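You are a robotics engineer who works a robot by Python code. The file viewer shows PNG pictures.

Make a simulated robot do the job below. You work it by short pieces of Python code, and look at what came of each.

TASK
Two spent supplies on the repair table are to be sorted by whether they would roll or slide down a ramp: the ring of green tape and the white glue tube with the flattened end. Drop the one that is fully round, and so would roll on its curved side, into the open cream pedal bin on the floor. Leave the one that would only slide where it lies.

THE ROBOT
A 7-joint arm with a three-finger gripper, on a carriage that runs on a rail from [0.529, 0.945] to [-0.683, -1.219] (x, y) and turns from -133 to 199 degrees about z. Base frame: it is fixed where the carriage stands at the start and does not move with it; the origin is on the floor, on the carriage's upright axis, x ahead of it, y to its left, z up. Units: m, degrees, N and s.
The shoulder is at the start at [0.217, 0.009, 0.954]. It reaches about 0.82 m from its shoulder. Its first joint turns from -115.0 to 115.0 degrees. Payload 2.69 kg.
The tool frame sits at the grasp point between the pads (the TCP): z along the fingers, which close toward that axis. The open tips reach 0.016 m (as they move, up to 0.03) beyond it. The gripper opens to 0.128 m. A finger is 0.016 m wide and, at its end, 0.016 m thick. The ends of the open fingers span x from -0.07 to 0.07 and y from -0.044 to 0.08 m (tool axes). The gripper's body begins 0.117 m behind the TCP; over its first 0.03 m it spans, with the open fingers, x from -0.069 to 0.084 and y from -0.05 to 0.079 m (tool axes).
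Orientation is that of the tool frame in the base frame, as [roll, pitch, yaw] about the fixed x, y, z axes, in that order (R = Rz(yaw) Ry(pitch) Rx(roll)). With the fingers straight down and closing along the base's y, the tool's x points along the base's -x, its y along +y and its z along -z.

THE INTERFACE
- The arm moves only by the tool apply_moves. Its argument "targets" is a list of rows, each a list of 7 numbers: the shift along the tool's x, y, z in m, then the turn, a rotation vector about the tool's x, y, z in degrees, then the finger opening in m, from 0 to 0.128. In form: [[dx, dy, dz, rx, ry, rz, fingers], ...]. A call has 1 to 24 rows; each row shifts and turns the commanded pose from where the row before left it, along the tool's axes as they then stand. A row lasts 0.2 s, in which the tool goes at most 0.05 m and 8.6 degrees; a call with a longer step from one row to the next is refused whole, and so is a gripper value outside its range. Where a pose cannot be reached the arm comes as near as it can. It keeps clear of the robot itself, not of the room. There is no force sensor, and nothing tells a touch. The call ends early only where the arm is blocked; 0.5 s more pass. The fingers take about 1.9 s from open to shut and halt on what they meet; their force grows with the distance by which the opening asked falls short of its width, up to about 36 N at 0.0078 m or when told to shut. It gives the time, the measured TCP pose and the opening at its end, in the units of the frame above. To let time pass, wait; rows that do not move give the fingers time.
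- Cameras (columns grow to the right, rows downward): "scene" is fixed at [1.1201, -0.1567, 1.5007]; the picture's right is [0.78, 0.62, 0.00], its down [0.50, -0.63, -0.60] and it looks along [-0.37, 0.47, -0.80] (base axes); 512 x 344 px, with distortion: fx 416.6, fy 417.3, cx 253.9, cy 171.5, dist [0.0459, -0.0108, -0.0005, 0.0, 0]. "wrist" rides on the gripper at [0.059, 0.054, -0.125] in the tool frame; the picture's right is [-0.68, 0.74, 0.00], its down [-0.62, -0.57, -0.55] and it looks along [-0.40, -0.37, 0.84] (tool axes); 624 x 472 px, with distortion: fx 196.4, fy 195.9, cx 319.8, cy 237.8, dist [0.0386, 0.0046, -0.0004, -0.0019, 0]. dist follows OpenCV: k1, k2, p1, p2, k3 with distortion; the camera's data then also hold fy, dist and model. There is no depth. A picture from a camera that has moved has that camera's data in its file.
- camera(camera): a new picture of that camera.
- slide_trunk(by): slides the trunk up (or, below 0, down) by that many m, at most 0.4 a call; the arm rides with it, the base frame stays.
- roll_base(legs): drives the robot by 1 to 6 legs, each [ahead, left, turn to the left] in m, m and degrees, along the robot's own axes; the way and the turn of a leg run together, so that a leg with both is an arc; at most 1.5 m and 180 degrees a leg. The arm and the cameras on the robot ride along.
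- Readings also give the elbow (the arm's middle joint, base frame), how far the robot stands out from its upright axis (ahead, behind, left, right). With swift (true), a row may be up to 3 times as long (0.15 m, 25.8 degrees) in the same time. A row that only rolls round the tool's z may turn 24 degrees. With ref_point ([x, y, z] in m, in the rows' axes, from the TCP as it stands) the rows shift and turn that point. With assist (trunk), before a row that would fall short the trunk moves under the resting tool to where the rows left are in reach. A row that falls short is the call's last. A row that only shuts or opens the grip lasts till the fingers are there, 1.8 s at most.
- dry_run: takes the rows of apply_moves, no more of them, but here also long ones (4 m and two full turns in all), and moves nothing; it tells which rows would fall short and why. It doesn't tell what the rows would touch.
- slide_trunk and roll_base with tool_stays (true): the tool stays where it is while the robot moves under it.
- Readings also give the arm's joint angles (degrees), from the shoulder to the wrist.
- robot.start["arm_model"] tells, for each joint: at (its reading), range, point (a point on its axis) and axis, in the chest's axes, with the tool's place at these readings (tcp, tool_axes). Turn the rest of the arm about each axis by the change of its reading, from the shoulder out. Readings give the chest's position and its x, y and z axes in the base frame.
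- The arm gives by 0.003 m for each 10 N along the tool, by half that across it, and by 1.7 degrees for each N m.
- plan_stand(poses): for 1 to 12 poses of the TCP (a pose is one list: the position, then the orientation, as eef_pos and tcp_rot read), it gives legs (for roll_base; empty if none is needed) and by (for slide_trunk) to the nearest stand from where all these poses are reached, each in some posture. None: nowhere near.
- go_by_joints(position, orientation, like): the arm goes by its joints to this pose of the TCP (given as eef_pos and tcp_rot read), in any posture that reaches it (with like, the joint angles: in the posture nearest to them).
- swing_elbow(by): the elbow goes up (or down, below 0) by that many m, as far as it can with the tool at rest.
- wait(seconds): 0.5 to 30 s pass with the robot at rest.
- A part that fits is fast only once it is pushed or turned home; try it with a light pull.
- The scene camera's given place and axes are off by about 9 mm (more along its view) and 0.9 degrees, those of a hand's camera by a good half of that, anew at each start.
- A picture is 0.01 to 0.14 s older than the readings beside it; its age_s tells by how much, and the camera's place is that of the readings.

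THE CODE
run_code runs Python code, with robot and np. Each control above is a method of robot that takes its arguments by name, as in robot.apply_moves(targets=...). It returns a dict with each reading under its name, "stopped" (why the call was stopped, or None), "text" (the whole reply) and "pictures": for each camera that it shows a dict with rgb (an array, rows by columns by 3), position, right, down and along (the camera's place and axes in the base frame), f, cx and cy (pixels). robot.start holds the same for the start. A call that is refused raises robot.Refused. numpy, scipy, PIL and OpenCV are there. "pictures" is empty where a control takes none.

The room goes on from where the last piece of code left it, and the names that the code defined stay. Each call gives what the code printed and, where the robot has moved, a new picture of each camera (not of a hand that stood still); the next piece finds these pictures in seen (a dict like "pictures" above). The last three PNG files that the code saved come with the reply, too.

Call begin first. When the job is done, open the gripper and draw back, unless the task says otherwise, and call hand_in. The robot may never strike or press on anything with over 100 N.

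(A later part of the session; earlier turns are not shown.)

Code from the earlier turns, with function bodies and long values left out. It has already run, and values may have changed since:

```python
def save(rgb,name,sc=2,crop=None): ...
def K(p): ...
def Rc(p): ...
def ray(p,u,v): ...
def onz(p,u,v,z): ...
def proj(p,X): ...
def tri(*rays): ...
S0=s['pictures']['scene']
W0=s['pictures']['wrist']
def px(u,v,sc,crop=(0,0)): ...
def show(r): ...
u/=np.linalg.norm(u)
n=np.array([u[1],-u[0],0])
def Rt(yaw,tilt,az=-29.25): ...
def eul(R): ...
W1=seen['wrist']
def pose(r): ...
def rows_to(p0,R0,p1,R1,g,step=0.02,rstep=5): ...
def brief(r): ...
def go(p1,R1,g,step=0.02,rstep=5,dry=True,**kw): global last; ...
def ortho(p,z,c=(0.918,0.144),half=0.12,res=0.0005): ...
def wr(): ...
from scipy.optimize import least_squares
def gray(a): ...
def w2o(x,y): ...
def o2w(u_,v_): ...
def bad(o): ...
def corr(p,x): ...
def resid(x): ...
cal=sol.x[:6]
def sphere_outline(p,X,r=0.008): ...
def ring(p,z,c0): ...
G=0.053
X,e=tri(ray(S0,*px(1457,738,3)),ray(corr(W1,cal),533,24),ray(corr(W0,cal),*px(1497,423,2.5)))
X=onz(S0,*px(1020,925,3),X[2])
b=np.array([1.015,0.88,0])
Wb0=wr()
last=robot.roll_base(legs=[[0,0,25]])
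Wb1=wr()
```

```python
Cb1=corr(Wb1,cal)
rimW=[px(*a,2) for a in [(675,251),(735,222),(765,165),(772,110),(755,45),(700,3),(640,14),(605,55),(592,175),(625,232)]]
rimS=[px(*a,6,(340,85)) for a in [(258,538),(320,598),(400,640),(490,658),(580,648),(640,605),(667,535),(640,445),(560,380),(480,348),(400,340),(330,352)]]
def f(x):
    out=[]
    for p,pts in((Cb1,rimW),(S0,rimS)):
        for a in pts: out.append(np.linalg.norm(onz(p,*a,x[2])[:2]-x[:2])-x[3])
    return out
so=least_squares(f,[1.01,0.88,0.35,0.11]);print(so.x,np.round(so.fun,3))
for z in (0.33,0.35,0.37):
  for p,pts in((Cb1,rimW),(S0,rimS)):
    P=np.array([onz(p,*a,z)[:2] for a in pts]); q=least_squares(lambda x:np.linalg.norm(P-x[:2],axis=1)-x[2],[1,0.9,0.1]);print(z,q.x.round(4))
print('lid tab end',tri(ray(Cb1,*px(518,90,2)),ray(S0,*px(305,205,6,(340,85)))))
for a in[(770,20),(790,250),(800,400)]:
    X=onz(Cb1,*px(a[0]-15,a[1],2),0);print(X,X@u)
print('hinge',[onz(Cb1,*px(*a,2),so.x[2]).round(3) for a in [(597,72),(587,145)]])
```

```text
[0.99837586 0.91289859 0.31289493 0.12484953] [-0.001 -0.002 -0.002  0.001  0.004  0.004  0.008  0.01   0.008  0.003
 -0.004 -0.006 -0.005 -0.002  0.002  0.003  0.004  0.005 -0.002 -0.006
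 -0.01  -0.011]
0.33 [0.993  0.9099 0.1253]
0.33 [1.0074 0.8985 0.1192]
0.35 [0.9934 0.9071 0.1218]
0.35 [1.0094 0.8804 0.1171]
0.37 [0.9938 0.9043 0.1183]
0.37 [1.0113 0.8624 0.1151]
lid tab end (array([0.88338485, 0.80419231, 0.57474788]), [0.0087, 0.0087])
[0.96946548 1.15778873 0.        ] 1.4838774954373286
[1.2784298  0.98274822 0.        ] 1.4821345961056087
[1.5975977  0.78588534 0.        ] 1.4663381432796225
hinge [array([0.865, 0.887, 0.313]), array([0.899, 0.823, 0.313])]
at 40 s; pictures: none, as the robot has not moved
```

```python
go([1.02,0.80,0.90],Rt(176,0),G,0.015)
last=robot.roll_base(legs=[[0,0,9]]);brief(last);print(last['robot x, y, heading'])
go([1.005,0.912,0.82],Rt(185,0),G,0.015)
Wb2=wr()
last=robot.slide_trunk(by=-0.12);brief(last)
robot.wait(seconds=0.5)
Wb3=wr()
save(Wb2['rgb'],'a.png',2);save(Wb3['rgb'],'b.png',2)
```

```text
{'clock': 41.7, 'eef_pos': [1.0207, 0.8013, 0.8995], 'tcp_rot': [179.8, -0.1, 175.8], 'opening': 0.0596, 'joint angles': [-1.5, -7.6, 29.2, 102.2, -14.9, 56.8, -6.2], 'elbow': [0.8243, 0.7839, 1.3056], 'stopped': None}
{'clock': 42.9, 'eef_pos': [1.01, 0.891, 0.9002], 'tcp_rot': [-179.7, 0.3, -175.3], 'opening': 0.0596, 'joint angles': [-1.6, -7.6, 28.9, 102.8, -15.2, 56.3, -5.5], 'elbow': [0.8191, 0.8428, 1.3078], 'stopped': None}
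[0.4381, 0.7781, 4.7]
{'clock': 44.6, 'eef_pos': [1.0036, 0.9117, 0.8192], 'tcp_rot': [179.8, -0.2, -175.2], 'opening': 0.0596, 'joint angles': [-3.6, -7.9, 39.4, 107.0, -9.8, 39.2, 1.1], 'elbow': [0.8538, 0.8658, 1.2727], 'stopped': None}
{'clock': 46.6, 'eef_pos': [1.0047, 0.9129, 0.6999], 'tcp_rot': [179.8, -0.2, -175.2], 'opening': 0.0596, 'joint angles': [-3.2, -8.4, 39.7, 107.0, -9.7, 38.9, 1.4], 'elbow': [0.8536, 0.8673, 1.1548], 'stopped': None}
at 47 s; pictures: scene, wrist, a.png, b.png
```

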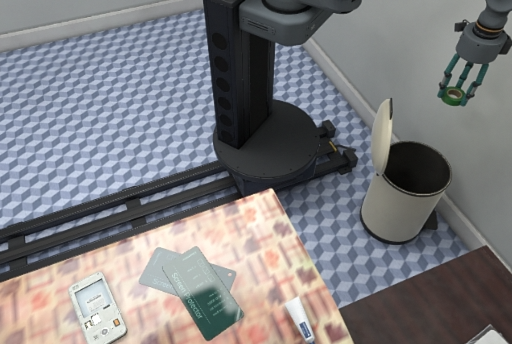

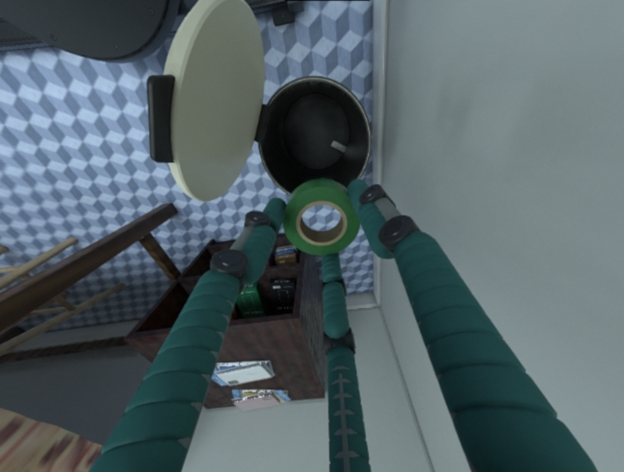

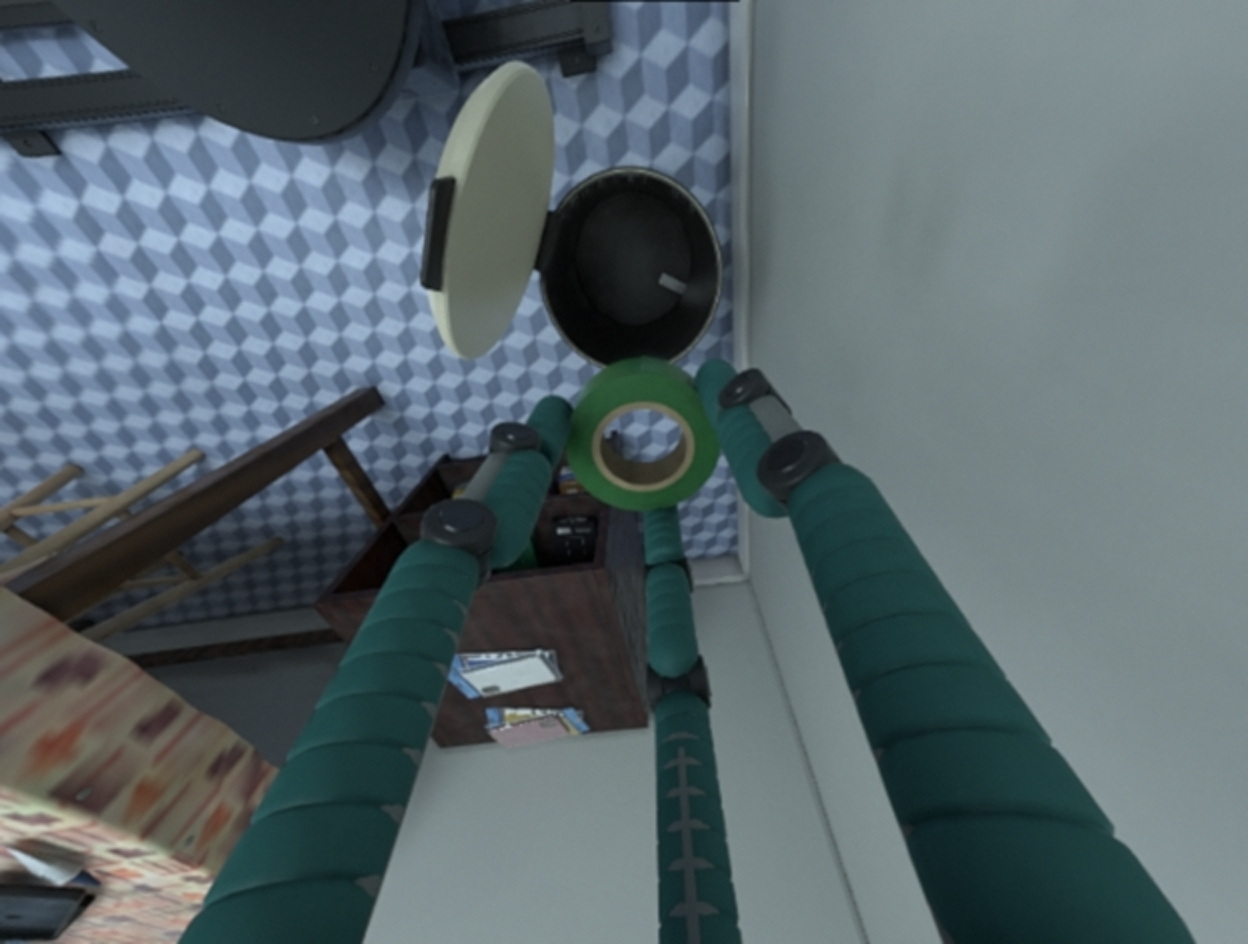

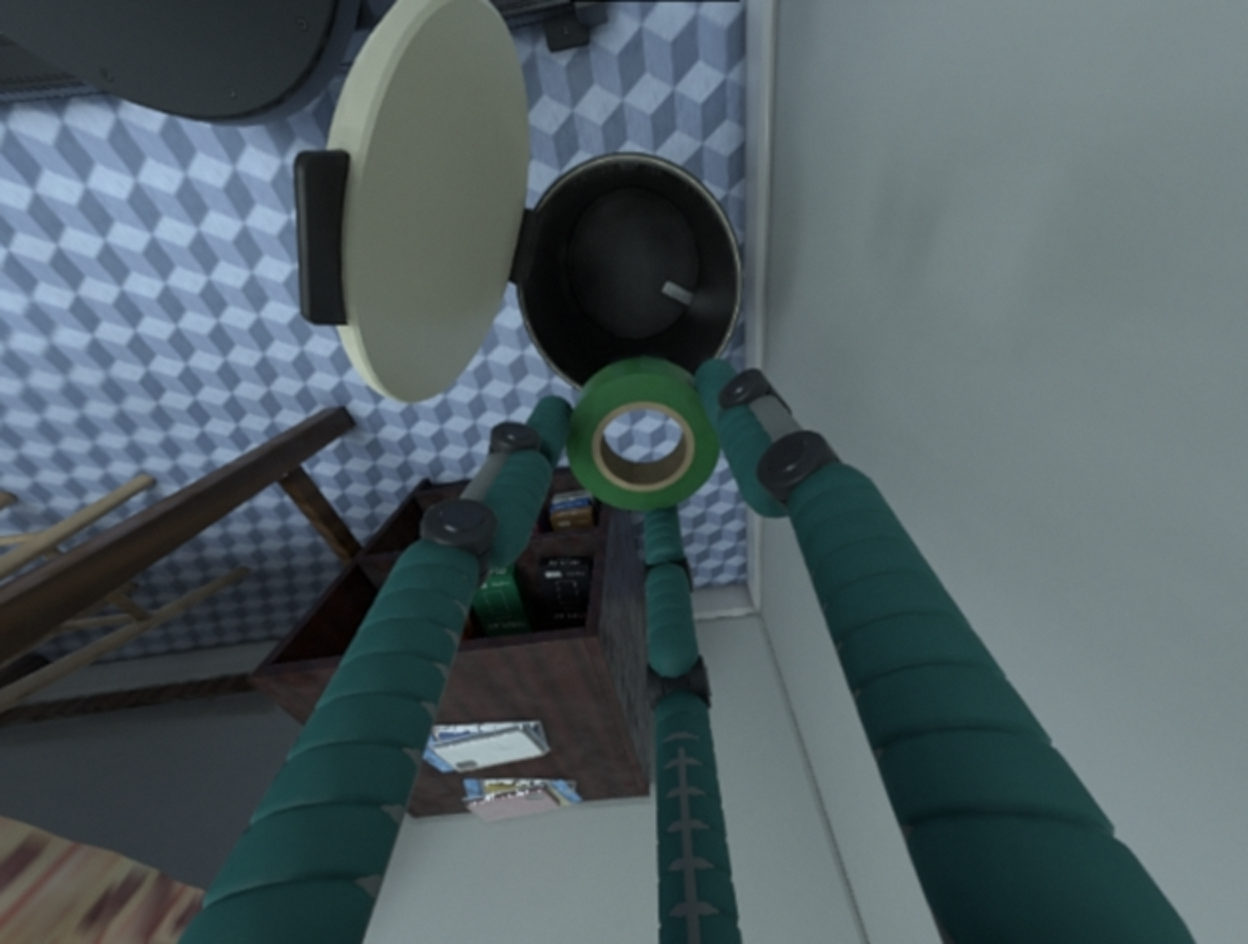

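```python
Cb2=corr(Wb2,cal);Cb3=corr(Wb3,cal)
rim2=[px(*a,2) for a in [(630,168),(680,186),(712,228),(721,275),(710,322),(680,357),(590,358),(556,325),(542,285),(558,208),(590,178)]]
rim3=[px(*a,2) for a in [(628,154),(685,173),(725,218),(740,275),(731,325),(570,380),(535,340),(518,290),(540,202),(580,166)]]
def f(x):
    out=[]
    for p,pts in((Cb1,rimW),(Cb2,rim2),(Cb3,rim3)):
        for a in pts: out.append(np.linalg.norm(onz(p,*a,x[2])[:2]-x[:2])-x[3])
    return out
so=least_squares(f,[1.01,0.88,0.35,0.11]);print(so.x,np.round(so.fun,3))
for a,b in(((435,180),(300,155)),((424,285),(303,320)),((455,178),(349,152)),((441,290),(346,323))):
    X,e=tri(ray(Cb2,*px(*a,2)),ray(Cb3,*px(*b,2)));print(X.round(3),e,np.linalg.norm(X[:2]-[1.005,0.912]))
print([onz(Cb3,*px(*a,2),so.x[2]).round(3) for a in [(528,210),(512,282)]])
print([ (onz(Cb3,*px(*a,2),0)@u).round(3) for a in [(747,100),(745,350),(747,580)]])
```

```text
[0.99392435 0.90702812 0.35090795 0.12075252] [-0.001  0.001  0.     0.002  0.002 -0.001  0.001  0.002  0.002  0.001
 -0.     0.     0.001  0.001  0.002  0.001 -0.004 -0.001 -0.001 -0.
 -0.    -0.001 -0.002 -0.002 -0.001 -0.002 -0.     0.     0.002  0.
 -0.001]
[0.853 0.87  0.633] [0.0012, 0.0012] 0.15786553510012397
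[0.884 0.818 0.64 ] [0.0003, 0.0003] 0.15342767601318807
[0.852 0.874 0.605] [0.0006, 0.0006] 0.15805219623787214
[0.888 0.812 0.611] [0.0004, 0.0004] 0.1537747504918391
[array([0.872, 0.876, 0.351]), array([0.904, 0.815, 0.351])]
[np.float64(1.482), np.float64(1.481), np.float64(1.483)]
at 47 s; pictures: none, as the robot has not moved
```

```python
last=robot.slide_trunk(by=-0.19);brief(last)
save(robot.camera(camera='scene')['pictures']['scene']['rgb'],'a.png',4,(220,0,512,260))
```

```text
{'clock': 50.0, 'eef_pos': [1.0048, 0.9119, 0.5097], 'tcp_rot': [179.8, -0.2, -175.2], 'opening': 0.0596, 'joint angles': [-4.2, -7.1, 39.4, 107.0, -9.8, 39.1, 0.9], 'elbow': [0.8533, 0.8678, 0.9593], 'stopped': None}
at 50 s; pictures: scene, wrist, a.png
```

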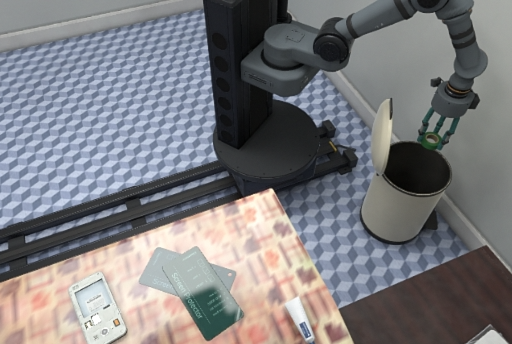

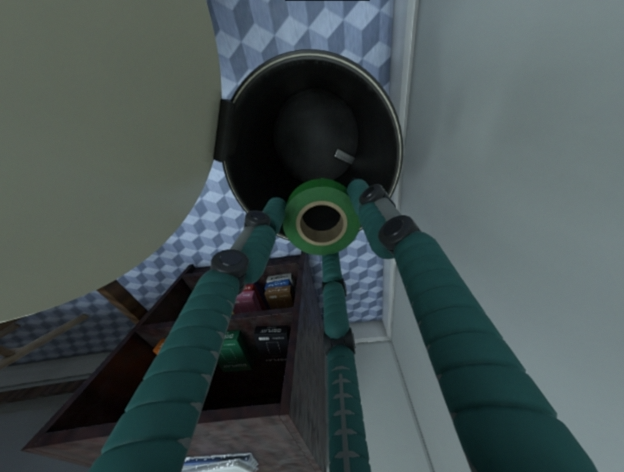

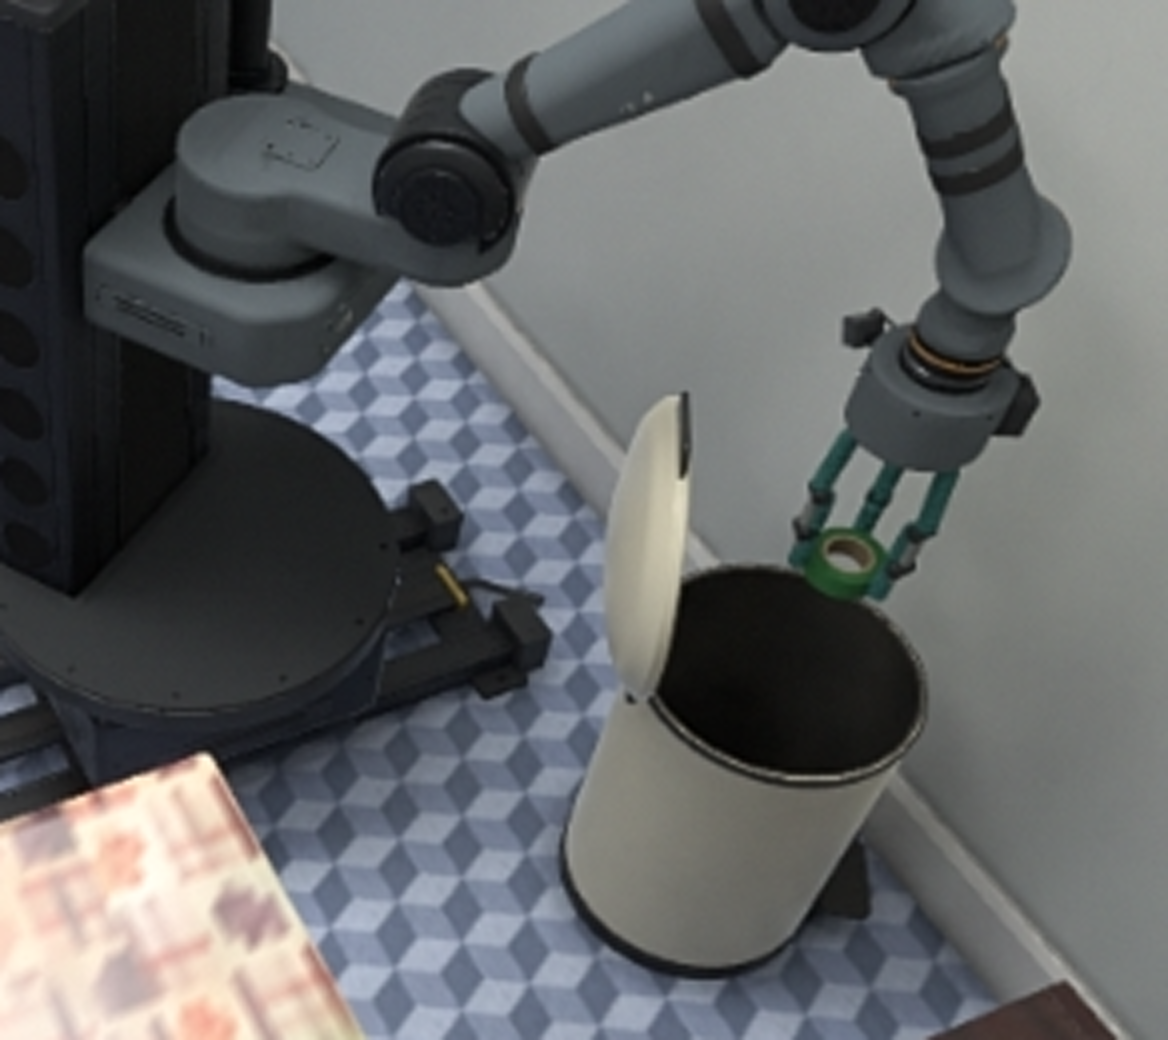

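```python
last=robot.slide_trunk(by=-0.125);brief(last)
save(robot.camera(camera='scene')['pictures']['scene']['rgb'],'a.png',4,(220,0,512,260))
```

```text
{'clock': 52.1, 'eef_pos': [1.0039, 0.9123, 0.384], 'tcp_rot': [179.8, -0.2, -175.2], 'opening': 0.0596, 'joint angles': [-3.5, -8.1, 39.7, 107.0, -9.7, 38.8, 1.3], 'elbow': [0.8536, 0.8681, 0.8395], 'stopped': None}
at 52 s; pictures: scene, wrist, a.png
```

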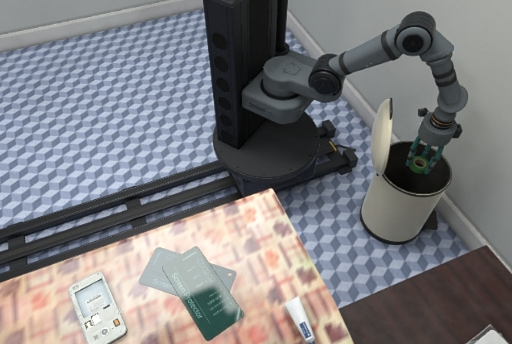

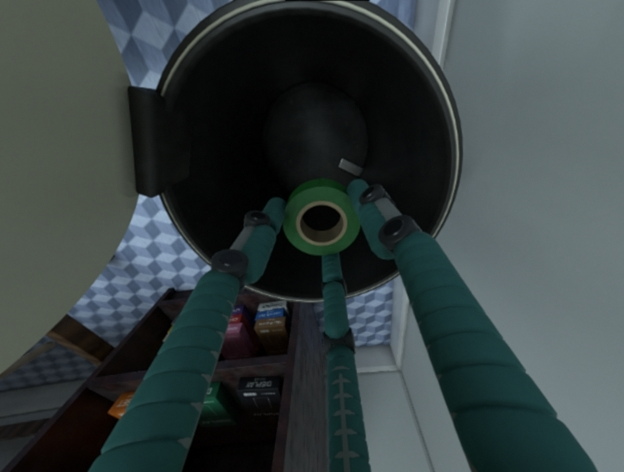

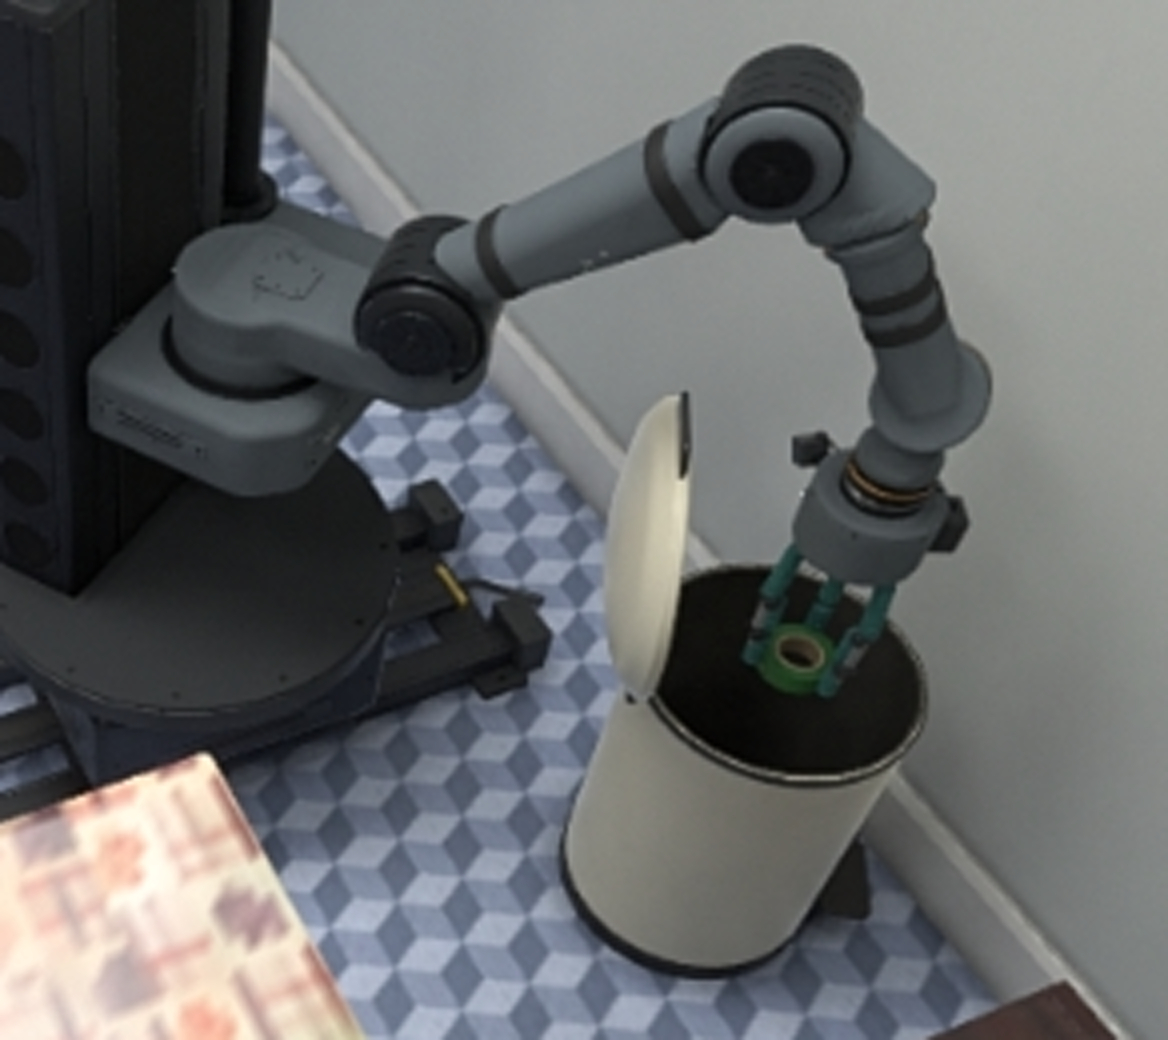

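```python
last=robot.apply_moves(targets=[[0,0,0,0,0,0,0.09]]);brief(last)
last=robot.wait(seconds=1.5)
save(wr()['rgb'],'a.png',3,(140,0,480,320))
```

```text
{'clock': 52.8, 'eef_pos': [1.0037, 0.9122, 0.3837], 'tcp_rot': [179.8, -0.2, -175.2], 'opening': 0.0895, 'joint angles': [-3.5, -8.1, 39.7, 107.1, -9.7, 38.8, 1.3], 'elbow': [0.8536, 0.8681, 0.8395], 'stopped': None}
at 54 s; pictures: scene, wrist, a.png
```

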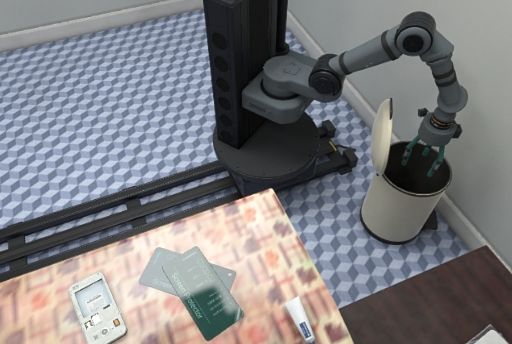

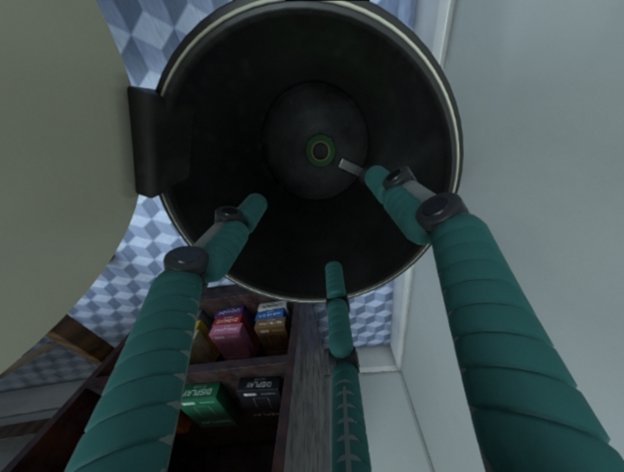

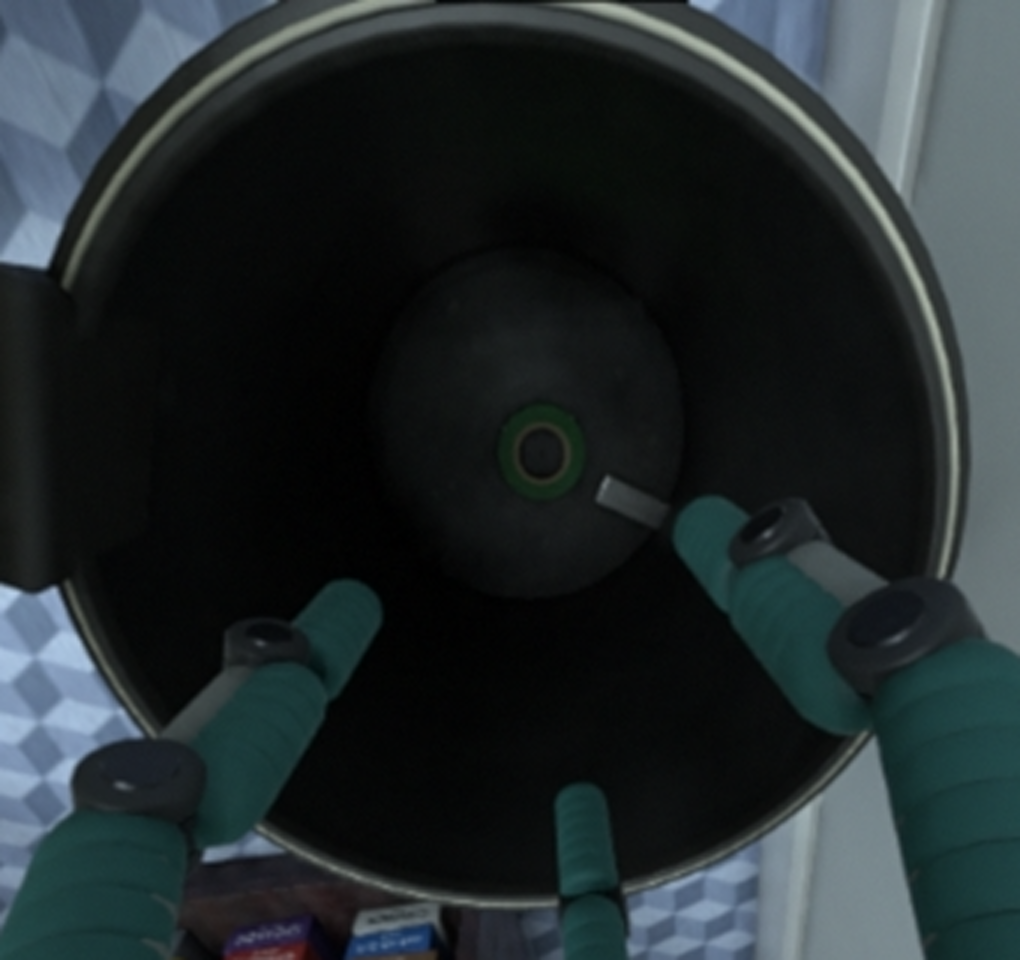

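```python
last=robot.slide_trunk(by=0.3);brief(last)
last=robot.slide_trunk(by=0.25);brief(last)
last=robot.apply_moves(targets=[[0,0,0,0,0,0,0.128]]);brief(last)
last=robot.wait(seconds=1)
Se=robot.camera(camera='scene')['pictures']['scene']
save(np.hstack([S0['rgb'],Se['rgb']]),'a.png',1.6)
save(np.clip(np.abs(Se['rgb'].astype(int)-S0['rgb'])*3,0,255).astype(np.uint8),'b.png',2)
save(wr()['rgb'],'c.png',5,(220,40,400,220))
```

```text
{'clock': 58.3, 'eef_pos': [1.0038, 0.9108, 0.6826], 'tcp_rot': [179.8, -0.2, -175.2], 'opening': 0.0895, 'joint angles': [-3.4, -8.2, 39.6, 107.0, -9.8, 39.0, 1.3], 'elbow': [0.8535, 0.8685, 1.1375], 'stopped': None}
{'clock': 61.8, 'eef_pos': [1.0042, 0.9117, 0.9336], 'tcp_rot': [179.8, -0.2, -175.2], 'opening': 0.0895, 'joint angles': [-3.8, -7.6, 39.3, 107.1, -9.8, 39.2, 1.0], 'elbow': [0.8541, 0.8653, 1.3867], 'stopped': None}
{'clock': 62.8, 'eef_pos': [1.003, 0.9126, 0.9342], 'tcp_rot': [179.8, -0.2, -175.2], 'opening': 0.1276, 'joint angles': [-3.8, -7.6, 39.1, 107.1, -9.9, 39.4, 1.0], 'elbow': [0.8515, 0.865, 1.3889], 'stopped': None}
at 64 s; pictures: scene, wrist, a.png, b.png, c.png
```

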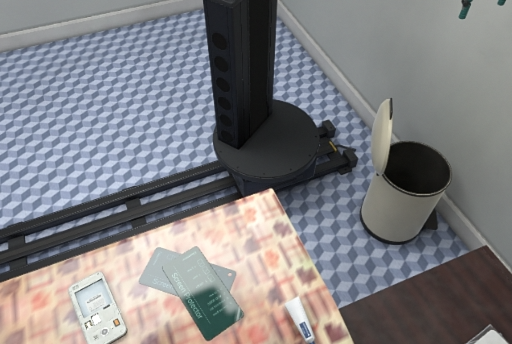

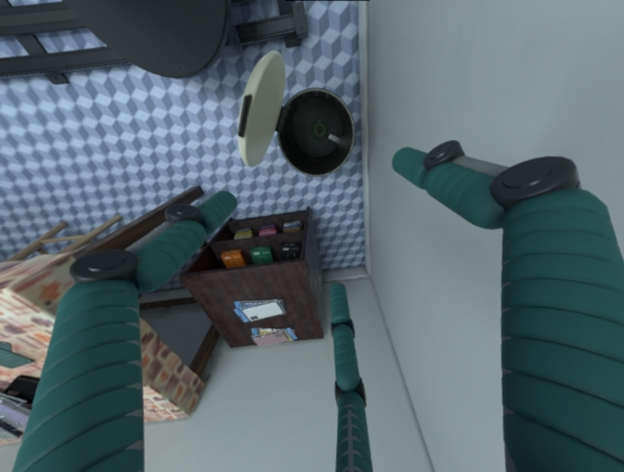

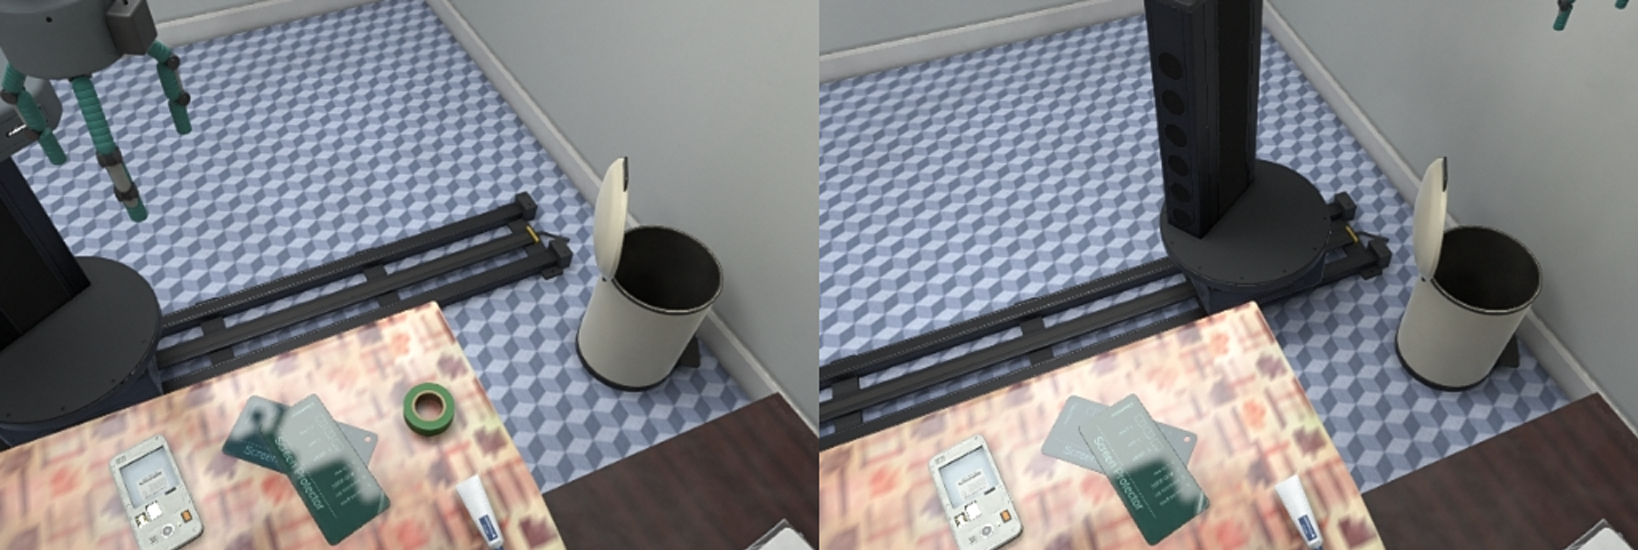

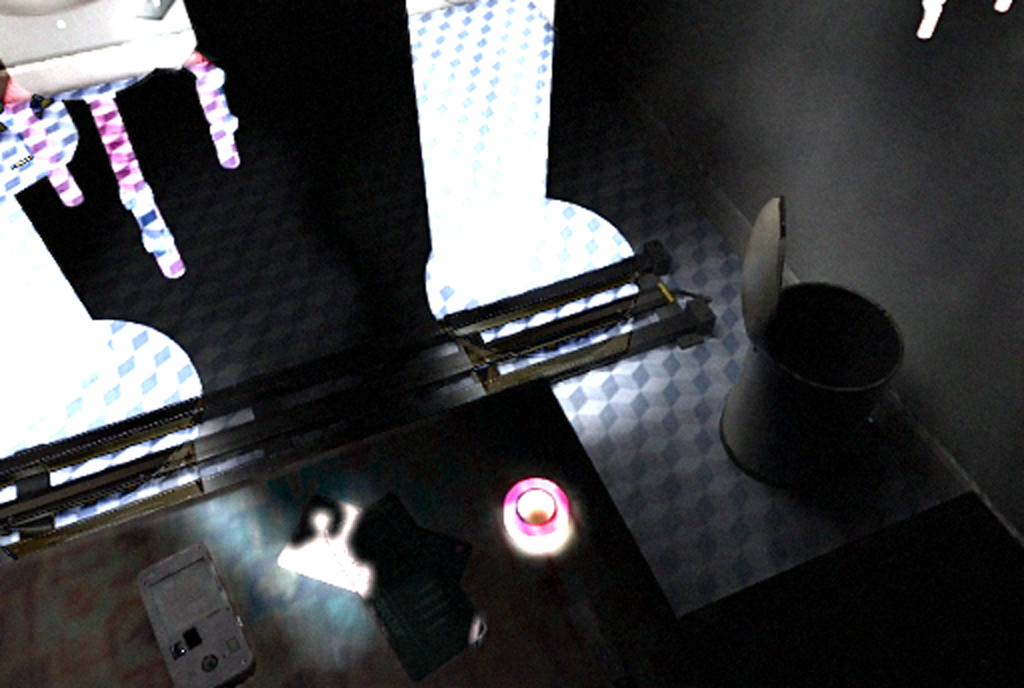

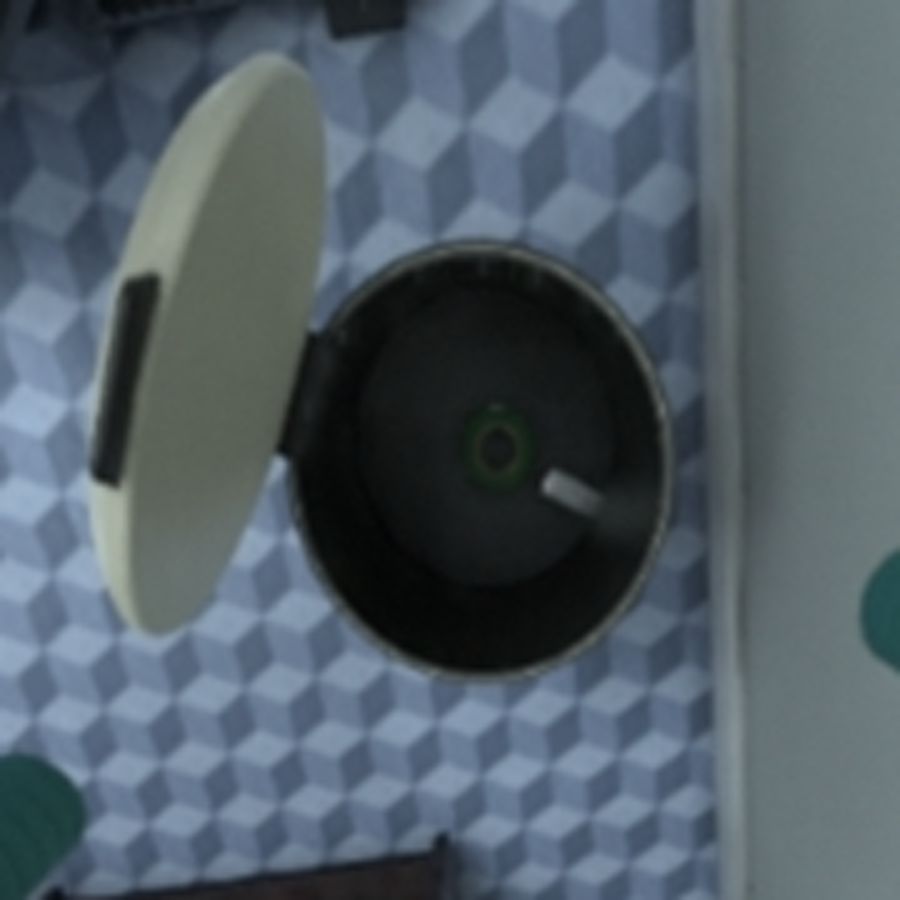

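Request:
hand_in()

```text
Handed in.
```

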